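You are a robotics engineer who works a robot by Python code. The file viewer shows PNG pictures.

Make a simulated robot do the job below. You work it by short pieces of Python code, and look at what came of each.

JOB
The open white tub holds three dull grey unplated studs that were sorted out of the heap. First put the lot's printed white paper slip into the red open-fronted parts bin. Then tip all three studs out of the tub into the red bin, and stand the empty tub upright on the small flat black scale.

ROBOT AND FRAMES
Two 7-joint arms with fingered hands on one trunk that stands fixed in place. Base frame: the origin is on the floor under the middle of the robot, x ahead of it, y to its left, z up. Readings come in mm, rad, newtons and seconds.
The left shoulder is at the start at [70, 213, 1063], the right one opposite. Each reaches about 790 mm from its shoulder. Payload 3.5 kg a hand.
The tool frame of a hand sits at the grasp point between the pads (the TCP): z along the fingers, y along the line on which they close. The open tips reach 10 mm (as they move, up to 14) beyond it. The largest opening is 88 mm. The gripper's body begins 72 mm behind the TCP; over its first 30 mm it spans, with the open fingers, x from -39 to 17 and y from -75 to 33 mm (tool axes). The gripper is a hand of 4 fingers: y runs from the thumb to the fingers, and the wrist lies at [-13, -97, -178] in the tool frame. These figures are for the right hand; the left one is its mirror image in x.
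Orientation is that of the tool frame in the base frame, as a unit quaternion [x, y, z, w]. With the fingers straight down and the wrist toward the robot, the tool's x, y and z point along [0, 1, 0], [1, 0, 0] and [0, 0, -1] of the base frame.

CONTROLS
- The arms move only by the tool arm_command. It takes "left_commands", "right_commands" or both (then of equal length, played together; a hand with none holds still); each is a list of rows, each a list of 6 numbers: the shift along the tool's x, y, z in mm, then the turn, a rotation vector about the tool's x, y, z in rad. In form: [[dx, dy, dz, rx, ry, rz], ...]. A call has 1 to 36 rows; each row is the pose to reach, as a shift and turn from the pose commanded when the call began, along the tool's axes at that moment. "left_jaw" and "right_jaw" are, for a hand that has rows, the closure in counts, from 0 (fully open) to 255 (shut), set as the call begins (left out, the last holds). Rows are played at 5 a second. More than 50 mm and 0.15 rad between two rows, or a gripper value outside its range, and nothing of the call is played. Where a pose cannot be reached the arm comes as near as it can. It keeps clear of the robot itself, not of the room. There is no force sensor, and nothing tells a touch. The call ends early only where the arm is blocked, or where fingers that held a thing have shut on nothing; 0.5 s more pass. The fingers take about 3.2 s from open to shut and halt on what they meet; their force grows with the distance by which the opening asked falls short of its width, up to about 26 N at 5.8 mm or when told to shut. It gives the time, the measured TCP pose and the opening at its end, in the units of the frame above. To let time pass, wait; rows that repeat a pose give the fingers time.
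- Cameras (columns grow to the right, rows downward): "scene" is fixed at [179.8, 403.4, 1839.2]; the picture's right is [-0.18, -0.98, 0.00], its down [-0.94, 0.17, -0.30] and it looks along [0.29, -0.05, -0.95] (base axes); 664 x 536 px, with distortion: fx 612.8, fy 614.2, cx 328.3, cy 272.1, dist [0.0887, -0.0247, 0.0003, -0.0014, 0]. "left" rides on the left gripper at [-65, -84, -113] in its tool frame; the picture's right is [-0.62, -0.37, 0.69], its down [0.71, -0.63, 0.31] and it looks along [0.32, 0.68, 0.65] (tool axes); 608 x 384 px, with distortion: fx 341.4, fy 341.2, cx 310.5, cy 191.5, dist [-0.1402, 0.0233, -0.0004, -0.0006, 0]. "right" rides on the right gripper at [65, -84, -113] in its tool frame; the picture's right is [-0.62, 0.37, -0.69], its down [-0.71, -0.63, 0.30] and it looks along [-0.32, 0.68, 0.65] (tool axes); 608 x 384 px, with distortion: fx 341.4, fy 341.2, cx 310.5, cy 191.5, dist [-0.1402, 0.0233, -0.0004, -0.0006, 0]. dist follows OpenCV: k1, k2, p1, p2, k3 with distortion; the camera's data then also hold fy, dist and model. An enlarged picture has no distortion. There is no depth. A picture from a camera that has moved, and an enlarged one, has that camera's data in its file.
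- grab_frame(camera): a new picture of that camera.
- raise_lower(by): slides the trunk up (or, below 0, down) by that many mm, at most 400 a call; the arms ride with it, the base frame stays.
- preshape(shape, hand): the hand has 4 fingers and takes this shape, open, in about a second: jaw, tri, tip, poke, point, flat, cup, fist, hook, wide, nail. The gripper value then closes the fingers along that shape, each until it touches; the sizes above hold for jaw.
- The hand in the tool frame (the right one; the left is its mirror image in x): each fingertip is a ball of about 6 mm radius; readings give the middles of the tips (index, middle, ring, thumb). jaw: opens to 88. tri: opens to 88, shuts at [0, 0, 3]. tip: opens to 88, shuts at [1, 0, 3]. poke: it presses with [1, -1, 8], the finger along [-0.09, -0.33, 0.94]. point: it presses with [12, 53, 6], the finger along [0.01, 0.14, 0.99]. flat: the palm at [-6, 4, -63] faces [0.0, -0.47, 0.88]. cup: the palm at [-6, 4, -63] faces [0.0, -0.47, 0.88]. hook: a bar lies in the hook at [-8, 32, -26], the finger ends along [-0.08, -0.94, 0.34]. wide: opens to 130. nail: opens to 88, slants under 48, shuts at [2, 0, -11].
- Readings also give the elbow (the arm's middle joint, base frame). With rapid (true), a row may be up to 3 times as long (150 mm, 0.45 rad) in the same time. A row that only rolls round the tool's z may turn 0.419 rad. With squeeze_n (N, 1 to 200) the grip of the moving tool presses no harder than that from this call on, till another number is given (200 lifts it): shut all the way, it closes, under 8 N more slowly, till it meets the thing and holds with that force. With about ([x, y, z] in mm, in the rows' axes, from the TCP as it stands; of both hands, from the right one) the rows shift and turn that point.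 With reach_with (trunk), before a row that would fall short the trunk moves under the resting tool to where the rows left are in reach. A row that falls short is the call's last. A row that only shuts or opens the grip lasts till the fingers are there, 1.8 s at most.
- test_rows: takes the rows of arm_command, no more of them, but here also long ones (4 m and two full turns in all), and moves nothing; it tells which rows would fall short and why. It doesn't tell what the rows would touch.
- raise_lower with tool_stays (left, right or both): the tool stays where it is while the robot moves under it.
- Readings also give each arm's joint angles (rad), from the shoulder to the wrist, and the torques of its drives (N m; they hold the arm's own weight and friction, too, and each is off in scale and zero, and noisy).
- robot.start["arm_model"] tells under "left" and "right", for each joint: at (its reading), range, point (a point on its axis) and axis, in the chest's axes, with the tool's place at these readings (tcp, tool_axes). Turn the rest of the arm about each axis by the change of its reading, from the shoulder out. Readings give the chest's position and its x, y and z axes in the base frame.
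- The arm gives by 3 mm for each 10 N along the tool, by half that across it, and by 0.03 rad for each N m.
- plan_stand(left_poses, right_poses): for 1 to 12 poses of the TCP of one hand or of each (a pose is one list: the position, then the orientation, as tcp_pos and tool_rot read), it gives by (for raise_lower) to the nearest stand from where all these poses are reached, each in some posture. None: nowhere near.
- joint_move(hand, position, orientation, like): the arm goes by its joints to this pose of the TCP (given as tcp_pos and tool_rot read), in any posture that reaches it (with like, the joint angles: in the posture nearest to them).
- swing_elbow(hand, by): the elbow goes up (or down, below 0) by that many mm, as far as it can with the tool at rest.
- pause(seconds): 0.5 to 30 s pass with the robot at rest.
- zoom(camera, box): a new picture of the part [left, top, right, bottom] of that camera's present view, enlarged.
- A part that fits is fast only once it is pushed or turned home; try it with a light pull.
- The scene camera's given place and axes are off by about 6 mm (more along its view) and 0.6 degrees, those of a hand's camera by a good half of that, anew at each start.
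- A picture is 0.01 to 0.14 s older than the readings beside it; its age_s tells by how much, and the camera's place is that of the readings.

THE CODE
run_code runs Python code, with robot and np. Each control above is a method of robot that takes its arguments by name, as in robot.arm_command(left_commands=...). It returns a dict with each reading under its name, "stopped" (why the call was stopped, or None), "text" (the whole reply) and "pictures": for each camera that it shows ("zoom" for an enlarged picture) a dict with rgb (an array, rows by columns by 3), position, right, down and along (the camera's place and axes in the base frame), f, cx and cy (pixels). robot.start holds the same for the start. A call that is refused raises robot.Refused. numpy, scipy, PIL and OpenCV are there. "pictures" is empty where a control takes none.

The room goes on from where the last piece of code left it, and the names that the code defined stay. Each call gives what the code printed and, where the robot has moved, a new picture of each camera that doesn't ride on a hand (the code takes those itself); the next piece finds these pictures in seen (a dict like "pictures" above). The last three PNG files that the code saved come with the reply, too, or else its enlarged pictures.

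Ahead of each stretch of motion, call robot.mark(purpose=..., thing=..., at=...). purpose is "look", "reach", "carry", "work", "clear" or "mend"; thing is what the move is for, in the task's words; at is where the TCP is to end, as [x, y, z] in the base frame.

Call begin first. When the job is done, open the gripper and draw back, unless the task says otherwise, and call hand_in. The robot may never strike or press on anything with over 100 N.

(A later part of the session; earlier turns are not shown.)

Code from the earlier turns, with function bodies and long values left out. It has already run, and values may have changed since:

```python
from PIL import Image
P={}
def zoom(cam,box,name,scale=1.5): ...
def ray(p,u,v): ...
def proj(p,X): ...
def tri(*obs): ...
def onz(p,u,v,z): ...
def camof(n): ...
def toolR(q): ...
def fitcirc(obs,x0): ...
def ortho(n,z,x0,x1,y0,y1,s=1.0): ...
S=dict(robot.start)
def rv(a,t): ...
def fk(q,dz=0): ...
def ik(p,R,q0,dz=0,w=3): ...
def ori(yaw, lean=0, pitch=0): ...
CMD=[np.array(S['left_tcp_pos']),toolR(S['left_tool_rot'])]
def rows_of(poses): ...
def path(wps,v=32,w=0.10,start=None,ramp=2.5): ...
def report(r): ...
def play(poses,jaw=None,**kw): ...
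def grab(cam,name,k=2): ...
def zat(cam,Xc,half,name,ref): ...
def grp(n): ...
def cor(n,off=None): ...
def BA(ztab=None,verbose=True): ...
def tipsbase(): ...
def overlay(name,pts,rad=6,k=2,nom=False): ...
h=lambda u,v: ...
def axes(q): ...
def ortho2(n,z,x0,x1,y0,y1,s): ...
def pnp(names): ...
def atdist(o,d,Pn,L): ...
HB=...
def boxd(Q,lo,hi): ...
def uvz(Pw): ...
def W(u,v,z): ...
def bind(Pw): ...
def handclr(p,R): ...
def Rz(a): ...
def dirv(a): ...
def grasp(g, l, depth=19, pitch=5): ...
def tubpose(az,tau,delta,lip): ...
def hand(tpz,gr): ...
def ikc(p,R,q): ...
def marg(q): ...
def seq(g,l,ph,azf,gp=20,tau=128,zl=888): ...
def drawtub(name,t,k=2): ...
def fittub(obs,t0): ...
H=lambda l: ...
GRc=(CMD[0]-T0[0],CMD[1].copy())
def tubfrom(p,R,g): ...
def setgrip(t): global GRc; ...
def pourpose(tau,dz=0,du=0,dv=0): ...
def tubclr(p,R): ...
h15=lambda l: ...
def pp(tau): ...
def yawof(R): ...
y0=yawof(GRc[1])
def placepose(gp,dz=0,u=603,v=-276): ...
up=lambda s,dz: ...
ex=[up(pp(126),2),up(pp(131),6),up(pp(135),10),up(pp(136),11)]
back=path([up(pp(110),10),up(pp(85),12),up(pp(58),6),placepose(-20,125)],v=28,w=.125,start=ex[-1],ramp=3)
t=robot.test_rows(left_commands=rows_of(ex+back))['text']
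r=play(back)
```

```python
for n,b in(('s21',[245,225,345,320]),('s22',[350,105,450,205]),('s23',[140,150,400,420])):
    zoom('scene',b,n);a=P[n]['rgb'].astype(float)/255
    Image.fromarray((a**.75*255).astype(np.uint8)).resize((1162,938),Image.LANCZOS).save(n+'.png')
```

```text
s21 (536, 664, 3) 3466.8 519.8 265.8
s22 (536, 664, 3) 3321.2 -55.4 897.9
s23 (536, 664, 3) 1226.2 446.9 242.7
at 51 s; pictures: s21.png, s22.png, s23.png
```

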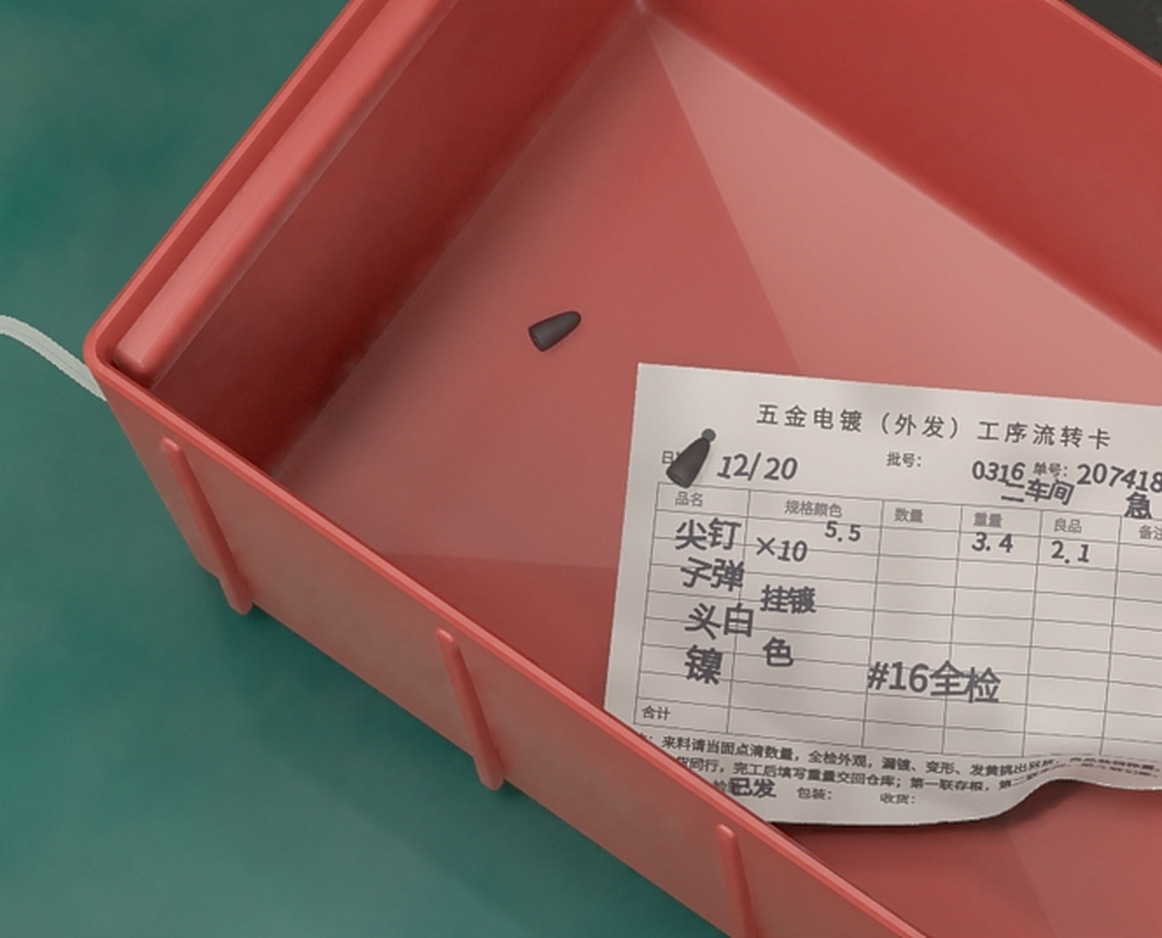

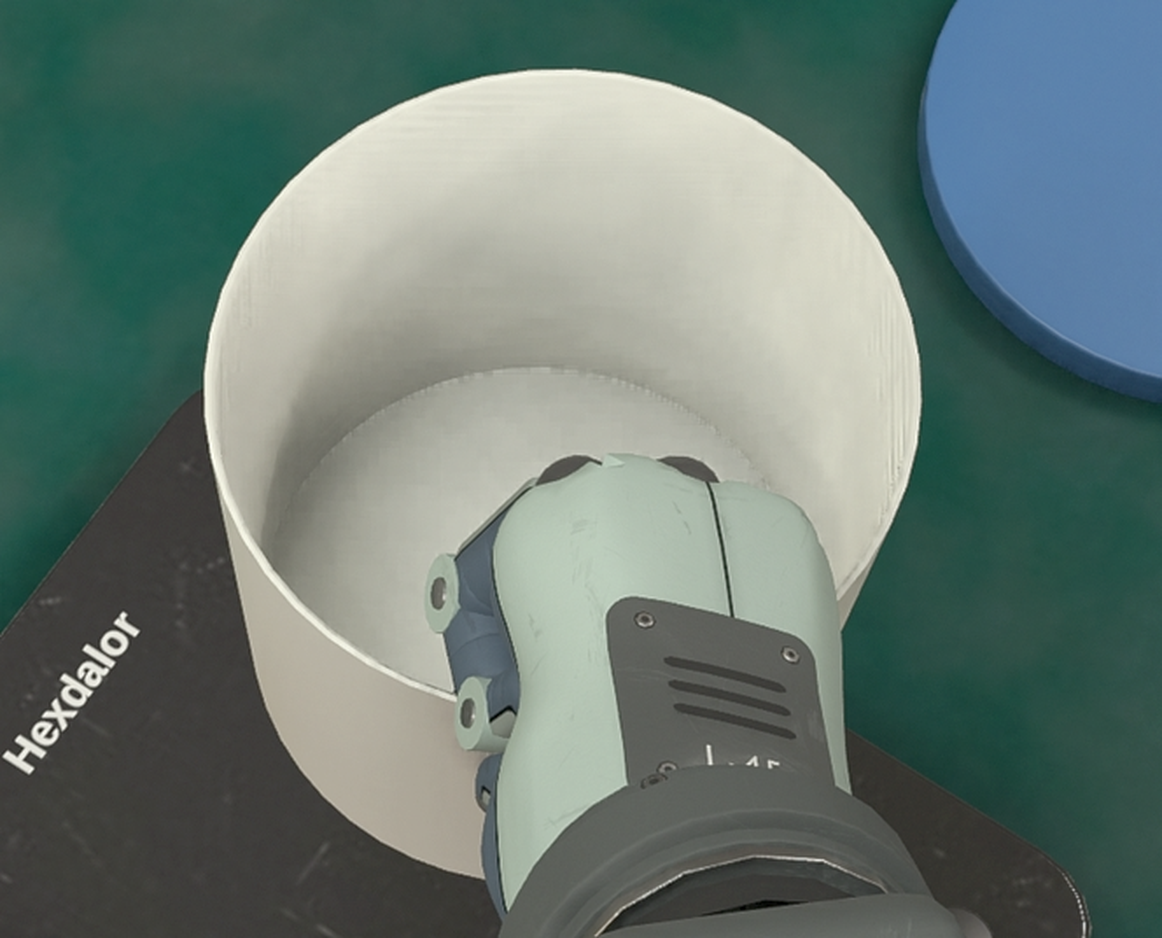

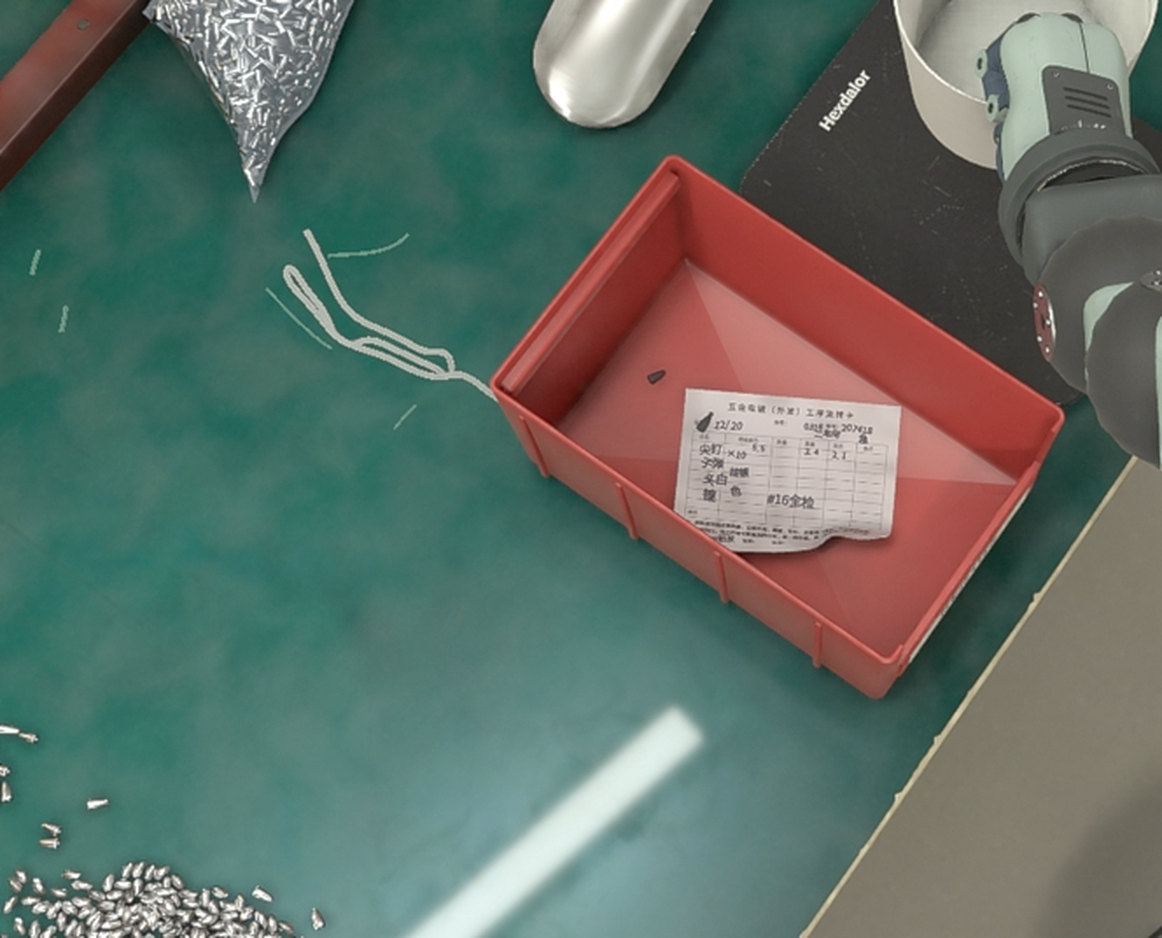

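```python
h175=lambda l:[(u/1.75-.2,v/1.75-.2) for u,v in l]
oL=[('L20','rim',H([(577,162),(599,235),(588,345),(543,210),(520,280),(510,332),(572,460)])),('L20','base',H([(912,380),(897,305),(893,475),(845,548)]))]
oS=[('s22','rim',h175([(562,69),(204,390),(921,390),(300,172),(820,165),(290,605),(870,555),(420,689)])),('s22','base',h175([(290,757),(380,843),(450,872)])),
('r20','rim',H([(590,166),(797,350),(720,432),(710,208),(630,410)])),('r20','base',H([(615,511),(530,483),(485,438)]))]
t_old=tubfrom(*CMD,GRc);print(t_old[0])
for o in(oL,oS,oL+oS):
    tf=fittub(o,t_old);print(tf[0],uvz(tf[0]),tf[1][:,2]*57.3)
tp=np.array(S['left_tcp_pos']);Rm=toolR(S['left_tool_rot']);print((P['L20']['position']-tp)@Rm)
for u,v in [(129,131),(280,168),(288,316),(126,311)]: print('scale',uvz(onz(cor('r_bin'),u,v,765)))
```

```text
[621.5 231.2 890. ]
res [-0.4  0.9 -1.4 -0.4  0.5  0.1  0.6  0.4  0.4 -0.8  0.2]
[623.7 226.6 892.4] [ 601.3 -280.8  892.4] [-0.7  2.8 57.2]
res [-1.5 -0.7 -0.1 -1.4  0.2  0.6 -1.3 -0.5  0.3  0.2 -0.6  0.5 -0.2  1.4  1.5 -1.2  0.  -0.7 -1.7]
[621.  227.3 891.2] [ 599.9 -278.4  891.2] [-0.9  2.7 57.2]
res [ 0.9  1.2 -1.6 -0.9 -0.3 -0.8 -0.  -1.8 -0.3 -4.2 -4.3 -2.7 -0.9 -0.9 -2.2 -1.   0.8 -1.6 -0.2  0.4  0.4 -0.4 -1.2 -0.6  2.3  0.2 -0.2  0.7 -0.2
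 -1.4]
[620.2 227.6 893.3] [ 599.5 -277.6  893.3] [-1.   2.7 57.2]
[ -65.2  -85.  -110.9]
scale [ 707.8 -183.9  765. ]
scale [ 711.  -352.7  765. ]
scale [ 491.7 -350.1  765. ]
scale [ 492.  -186.1  765. ]
at 51 s; pictures: none, as the robot has not moved
```

```python
setgrip((np.array([621.5,227.2,892.]),tf[1]))
pl=placepose(-20,0,u=606,v=-273)
ps=path([placepose(-20,50,u=606,v=-275),up(pl,9)],v=18,ramp=2)+[up(pl,5),up(pl,2),pl]
print([round(handclr(*a)) for a in ps],[round(tubclr(*a)) for a in ps])
t=robot.test_rows(left_commands=rows_of(ps))['text'];print(t);assert t.startswith('every')
assert min(handclr(*a) for a in ps)>12
robot.mark(purpose='carry',thing='empty tub to the small flat black scale',at=[float(v) for v in pl[0].round()])
r=play(ps)
grab('left','L24');drawtub('L24',tubfrom(*CMD,GRc))
zoom('right',[20,60,200,220],'r24');drawtub('r24',tubfrom(*CMD,GRc))
zoom('scene',[310,130,470,280],'s24');drawtub('s24',tubfrom(*CMD,GRc),k=1.5)
```

```text
[92, 80, 67, 53, 41, 32, 28, 25, 23, 20, 18] [72, 70, 67, 65, 62, 60, 58, 58, 58, 58, 58]
every row is in reach
left fingertips at the last pose, as now bent (base frame): [[574.0, 243.0, 830.0], [577.0, 254.0, 836.0], [554.0, 252.0, 893.0], [565.0, 250.0, 832.0]]
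t 54.5 stopped None tcp [571.7, 249.2, 836.2] cmd [571.7 251.1 834.9] rot err deg [-0.2  0.1  0.1] open 0.0
 q [2.32, -0.136, -0.208, 2.002, -0.166, 0.623, -0.391] tau [12.34, 0.36, -2.34, -3.92, 0.0, 0.39, -0.02] elbow [303.3, 178.6, 1241.3] chest [3.8, 1.3, 1063.1]
 tips [[-9.1, 2.0, 3.0], [6.6, 3.8, 3.2], [21.1, -4.2, -56.8], [0.5, -6.7, 2.5]] 
 tips base [[572.4, 241.3, 830.4], [577.8, 254.8, 836.8], [554.1, 252.0, 894.3], [566.5, 252.7, 832.7]]
r24 (384, 608, 3) 716.8 771.3 316.5
s24 (536, 664, 3) 2204.6 110.9 507.7
at 55 s; pictures: scene, L24.png, r24.png, s24.png
```

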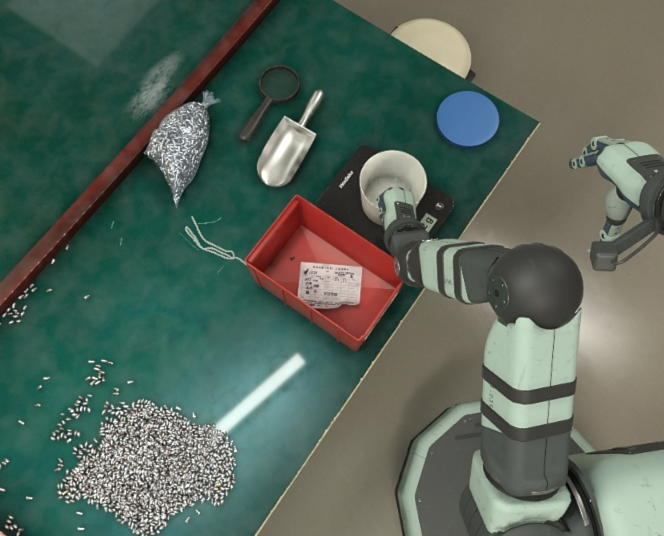

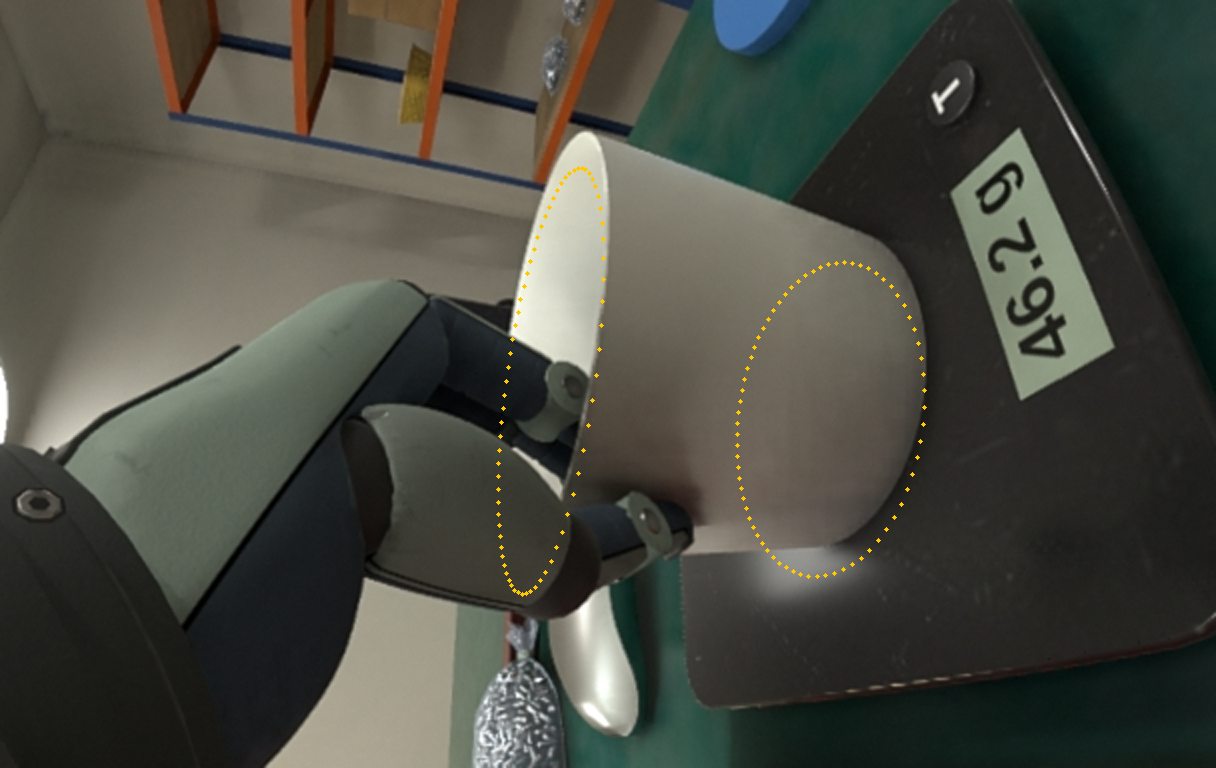

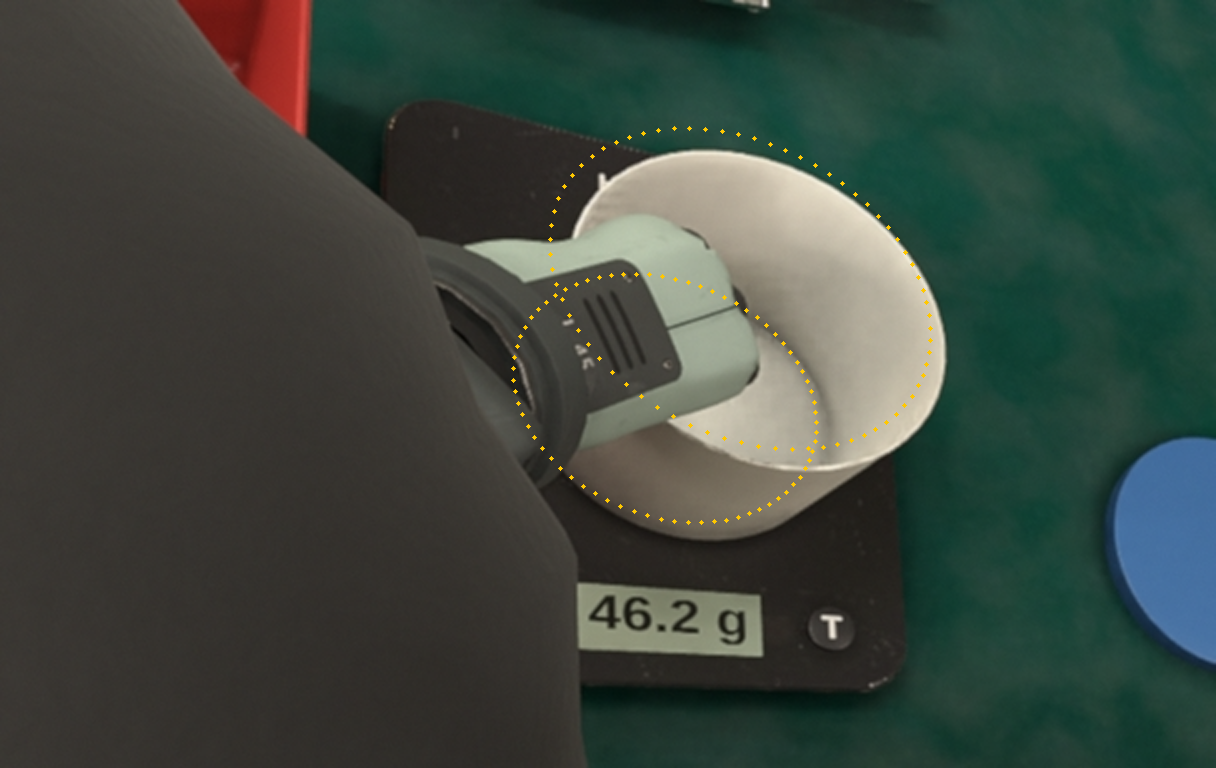

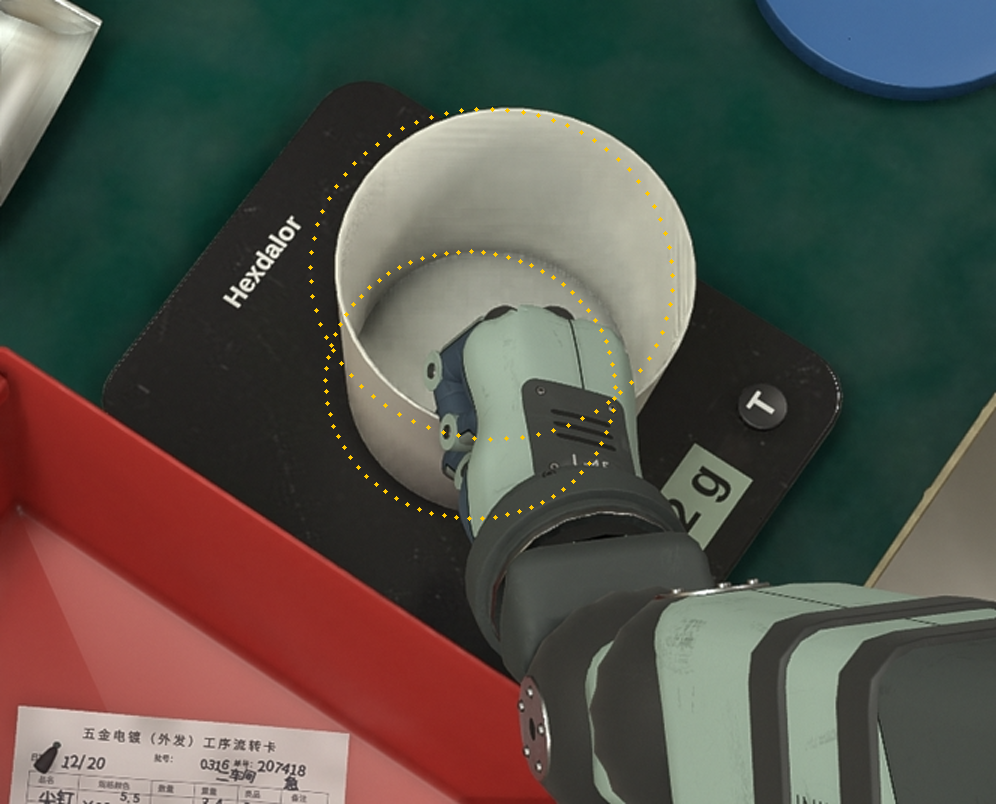

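```python
fin=(np.array([425,335,1030.]),ori(-5,-3,3))
robot.mark(purpose='clear',thing='empty tub on the scale',at=[float(v) for v in fin[0]])
r=play([tuple(CMD)],jaw=160)
grab('left','L25')
def vcam(p,R):
    c=dict(P['L25']);c['position']=p+R@np.array([-66,-86,-116.]);c['right']=R@np.array([-.62,-.37,.69]);c['down']=R@np.array([.71,-.63,.31]);c['along']=R@np.array([.32,.68,.65]);return c
c=vcam(*fin);print(uvz(c['position']),proj(c,np.array([W(708,-15,755),W(600,-15,755),W(495,-15,755),W(708,-145,755),W(495,-145,755)]))*2)
zoom('scene',[310,130,470,280],'s25')
```

```text
t 56.3 stopped None tcp [571.4, 249.2, 836.4] cmd [571.7 251.1 834.9] rot err deg [-0.2  0.1  0.1] open 31.0
 q [2.321, -0.138, -0.208, 2.004, -0.166, 0.623, -0.391] tau [12.45, 0.14, -2.35, -3.9, 0.07, 0.37, 0.02] elbow [303.3, 178.6, 1241.3] chest [3.8, 1.2, 1063.1]
 tips [[-7.0, 22.6, 3.5], [7.5, 21.7, 3.5], [21.3, -6.7, -47.4], [0.1, -24.2, 2.5]] 
 tips base [[591.6, 236.4, 835.5], [594.2, 249.7, 841.0], [554.7, 255.9, 885.6], [550.1, 258.2, 828.9]]
[ 423.3  -39.6 1137.7] [[ 763.5  669.3]
 [ 921.8  692.1]
 [1132.9  715.4]
 [ 776.6  474.6]
 [1117.8  441.7]]
s25 (536, 664, 3) 2204.6 110.9 507.7
at 56 s; pictures: scene, L25.png, s25.png
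```

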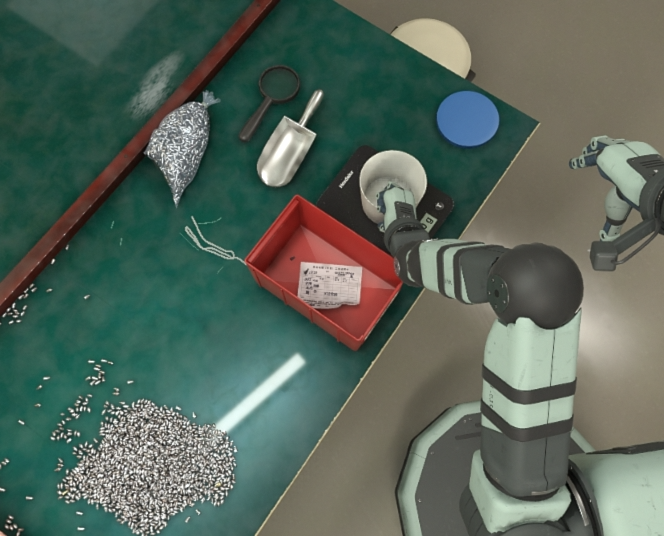

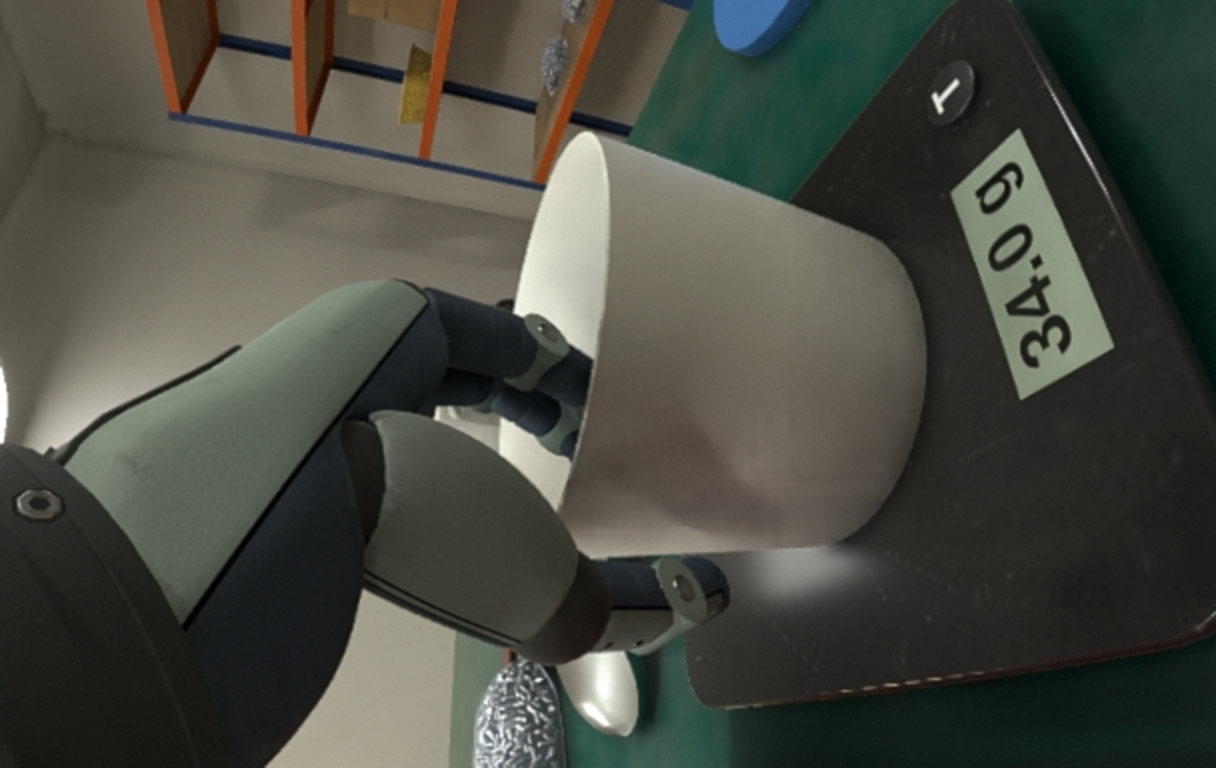

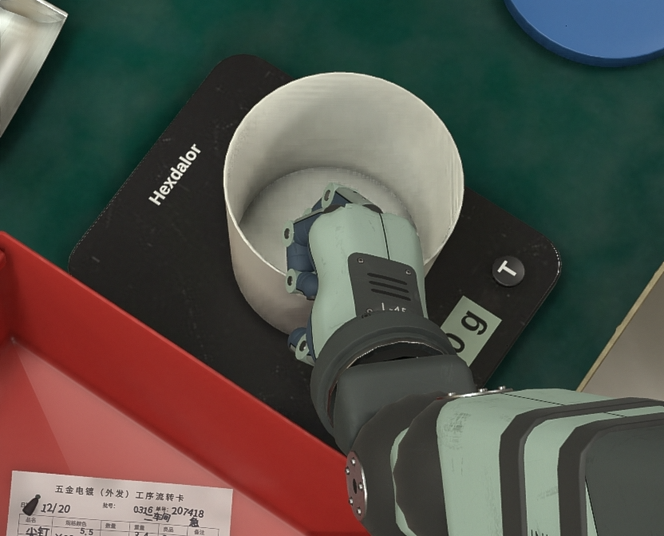

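```python
fin=(np.array([415,338,1035.]),ori(8,-3,0))
c=vcam(*fin);print(uvz(c['position']),proj(c,np.array([W(708,-15,755),W(600,-15,755),W(495,-15,755),W(708,-145,755),W(495,-145,755)]))*2)
yd=dirv(-20)
ps=path([(CMD[0]+[0,0,50]-4*yd,CMD[1]),(CMD[0]+[0,0,105]-30*yd,ori(-16,-20,12)),fin],v=26,ramp=3)
print([round(handclr(*a)) for a in ps])
t=robot.test_rows(left_commands=rows_of(ps))['text'];print(t);assert t.startswith('every')
robot.mark(purpose='clear',thing='empty tub on the scale',at=[float(v) for v in fin[0]])
r=play(ps,jaw=0)
grab('left','L26')
zoom('scene',[230,130,475,355],'s26');Image.fromarray(P['s26']['rgb']).resize((1162,938),Image.LANCZOS).save('s26.png')
zat('left',W(640,-60,755),90,'l26_b','L26');Image.fromarray(((P['l26_b']['rgb']/255.)**.75*255).astype(np.uint8)).resize((1216,768),Image.LANCZOS).save('l26_b.png')
```

```text
[ 420.4  -60.2 1147.4] [[ 747.   574.2]
 [ 891.1  622.1]
 [1082.2  681.9]
 [ 788.5  392.1]
 [1128.   423.7]]
[24, 28, 34, 48, 59, 70, 82, 96, 111, 127, 144, 155, 154, 154]
every row is in reach
left fingertips at the last pose, as now bent (base frame): [[437.0, 332.0, 1031.0], [435.0, 346.0, 1033.0], [406.0, 354.0, 1084.0], [390.0, 333.0, 1033.0]]
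t 59.6 stopped None tcp [413.7, 337.9, 1035.5] cmd [ 415.  338. 1035.] rot err deg [-0.1 -0.  -0.1] open 86.9
 q [2.965, -0.307, -0.824, 2.225, -0.66, -0.284, -0.154] tau [6.6, -0.69, -3.42, -6.84, -0.09, 0.23, -0.03] elbow [138.8, 142.6, 1341.7] chest [3.1, 1.3, 1063.4]
 tips [[-7.4, 46.2, 3.2], [7.0, 49.6, 4.4], [21.3, -6.7, -47.4], [-0.2, -49.8, 0.4]] 
 tips base [[460.5, 337.3, 1032.0], [461.8, 352.0, 1031.6], [404.3, 355.5, 1083.9], [364.4, 330.7, 1035.0]]
s26 (536, 664, 3) 1468.9 274.2 338.3
l26_b (384, 608, 3) 1061.0 -60.9 -44.4
at 60 s; pictures: scene, L26.png, s26.png, l26_b.png
```

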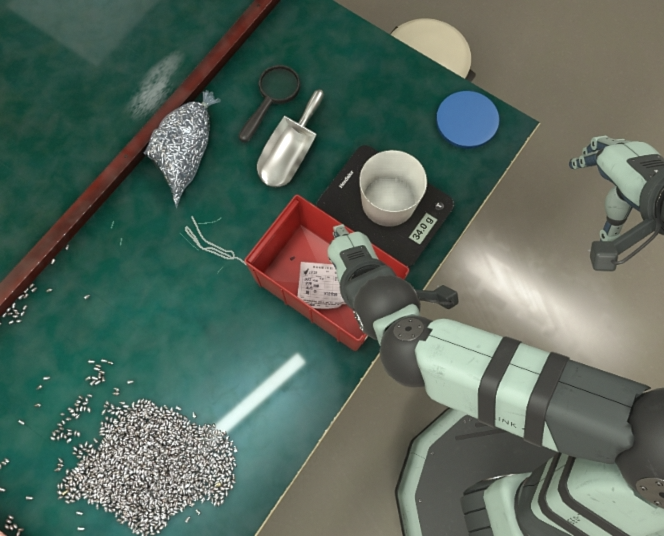

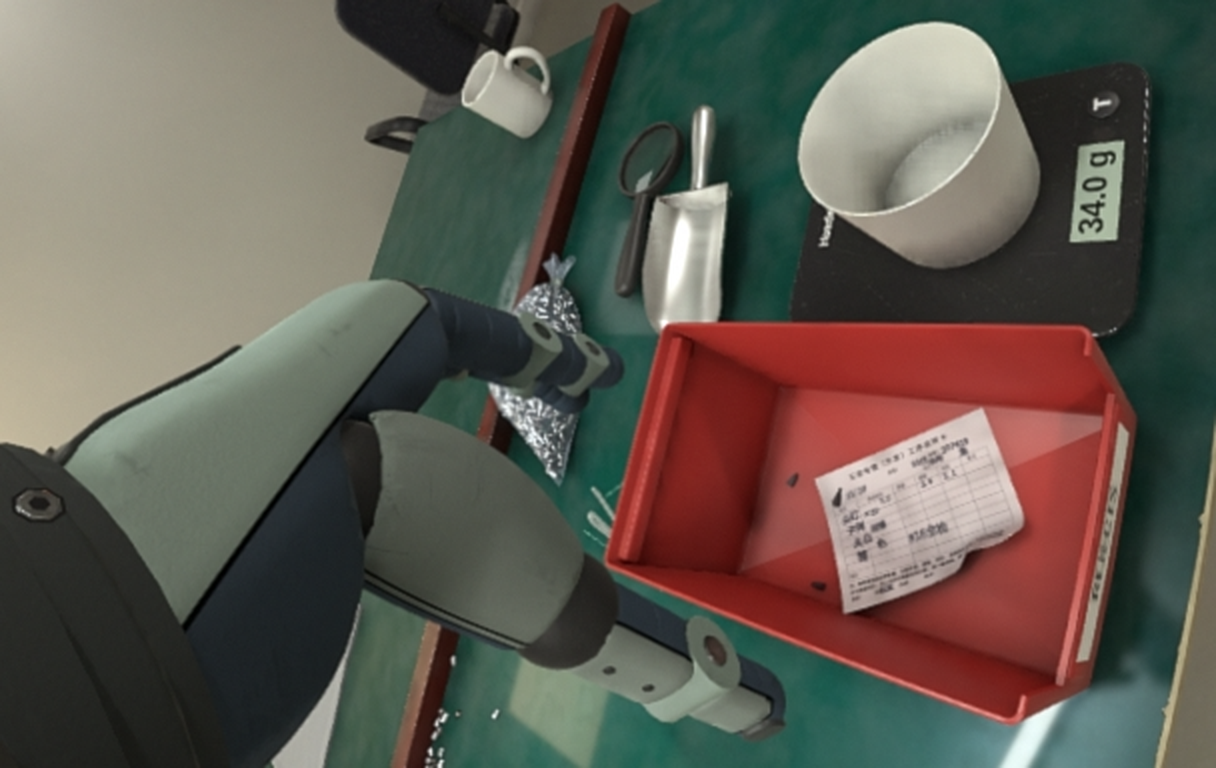

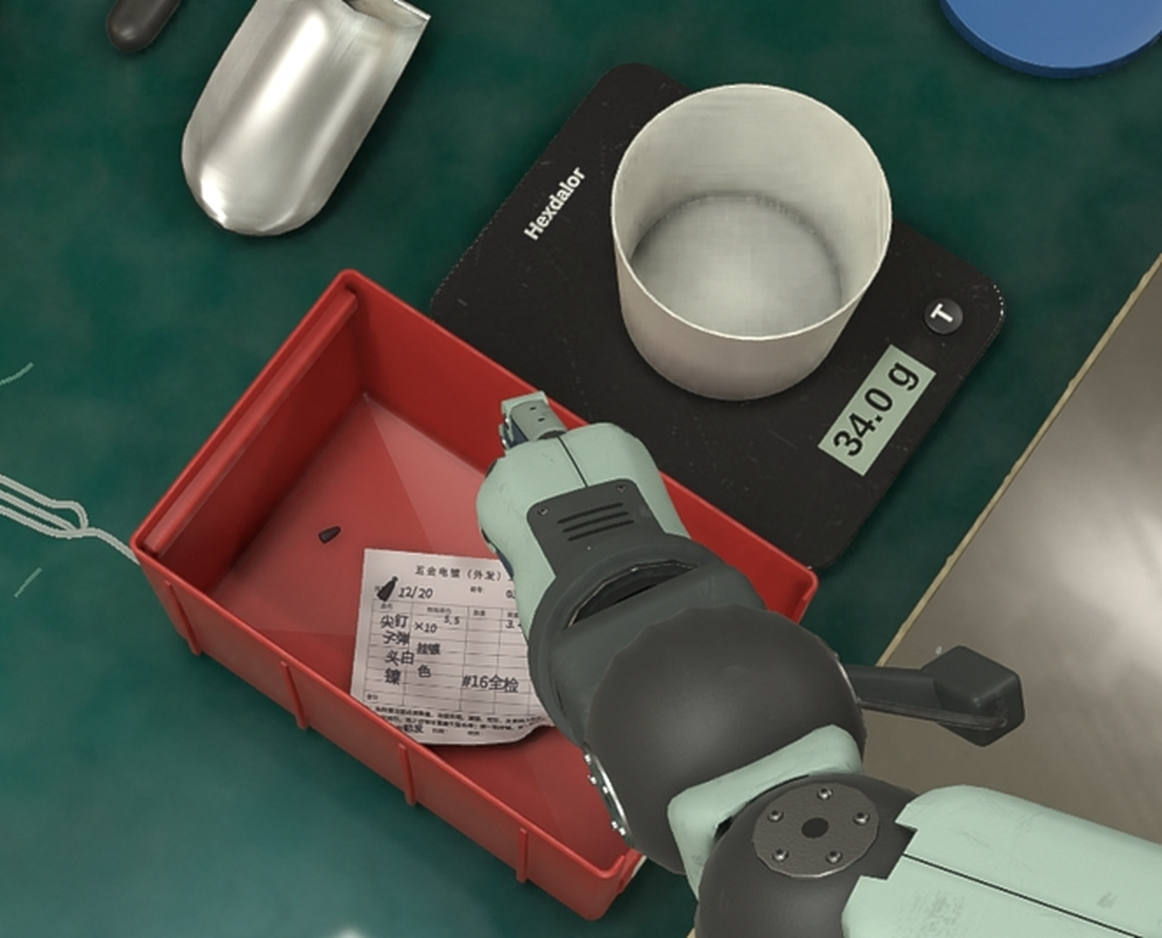

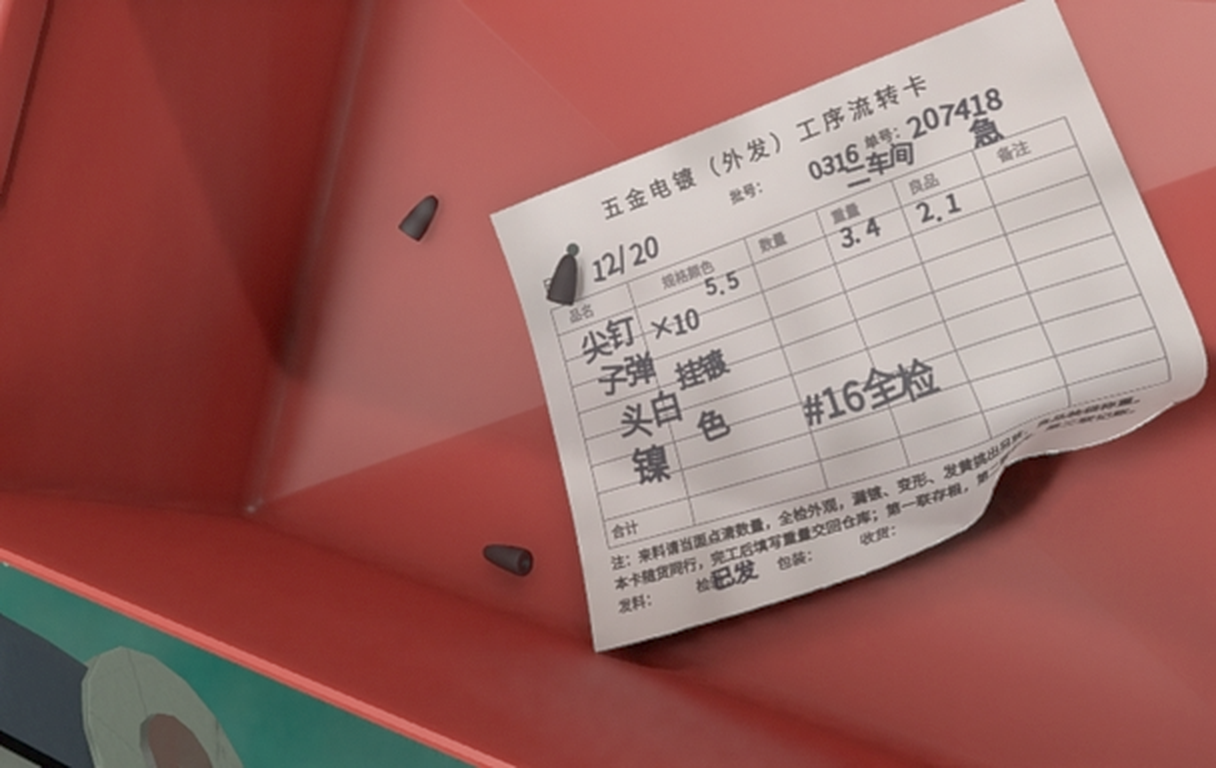

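Request:
hand_in()

```text
Handed in.
```

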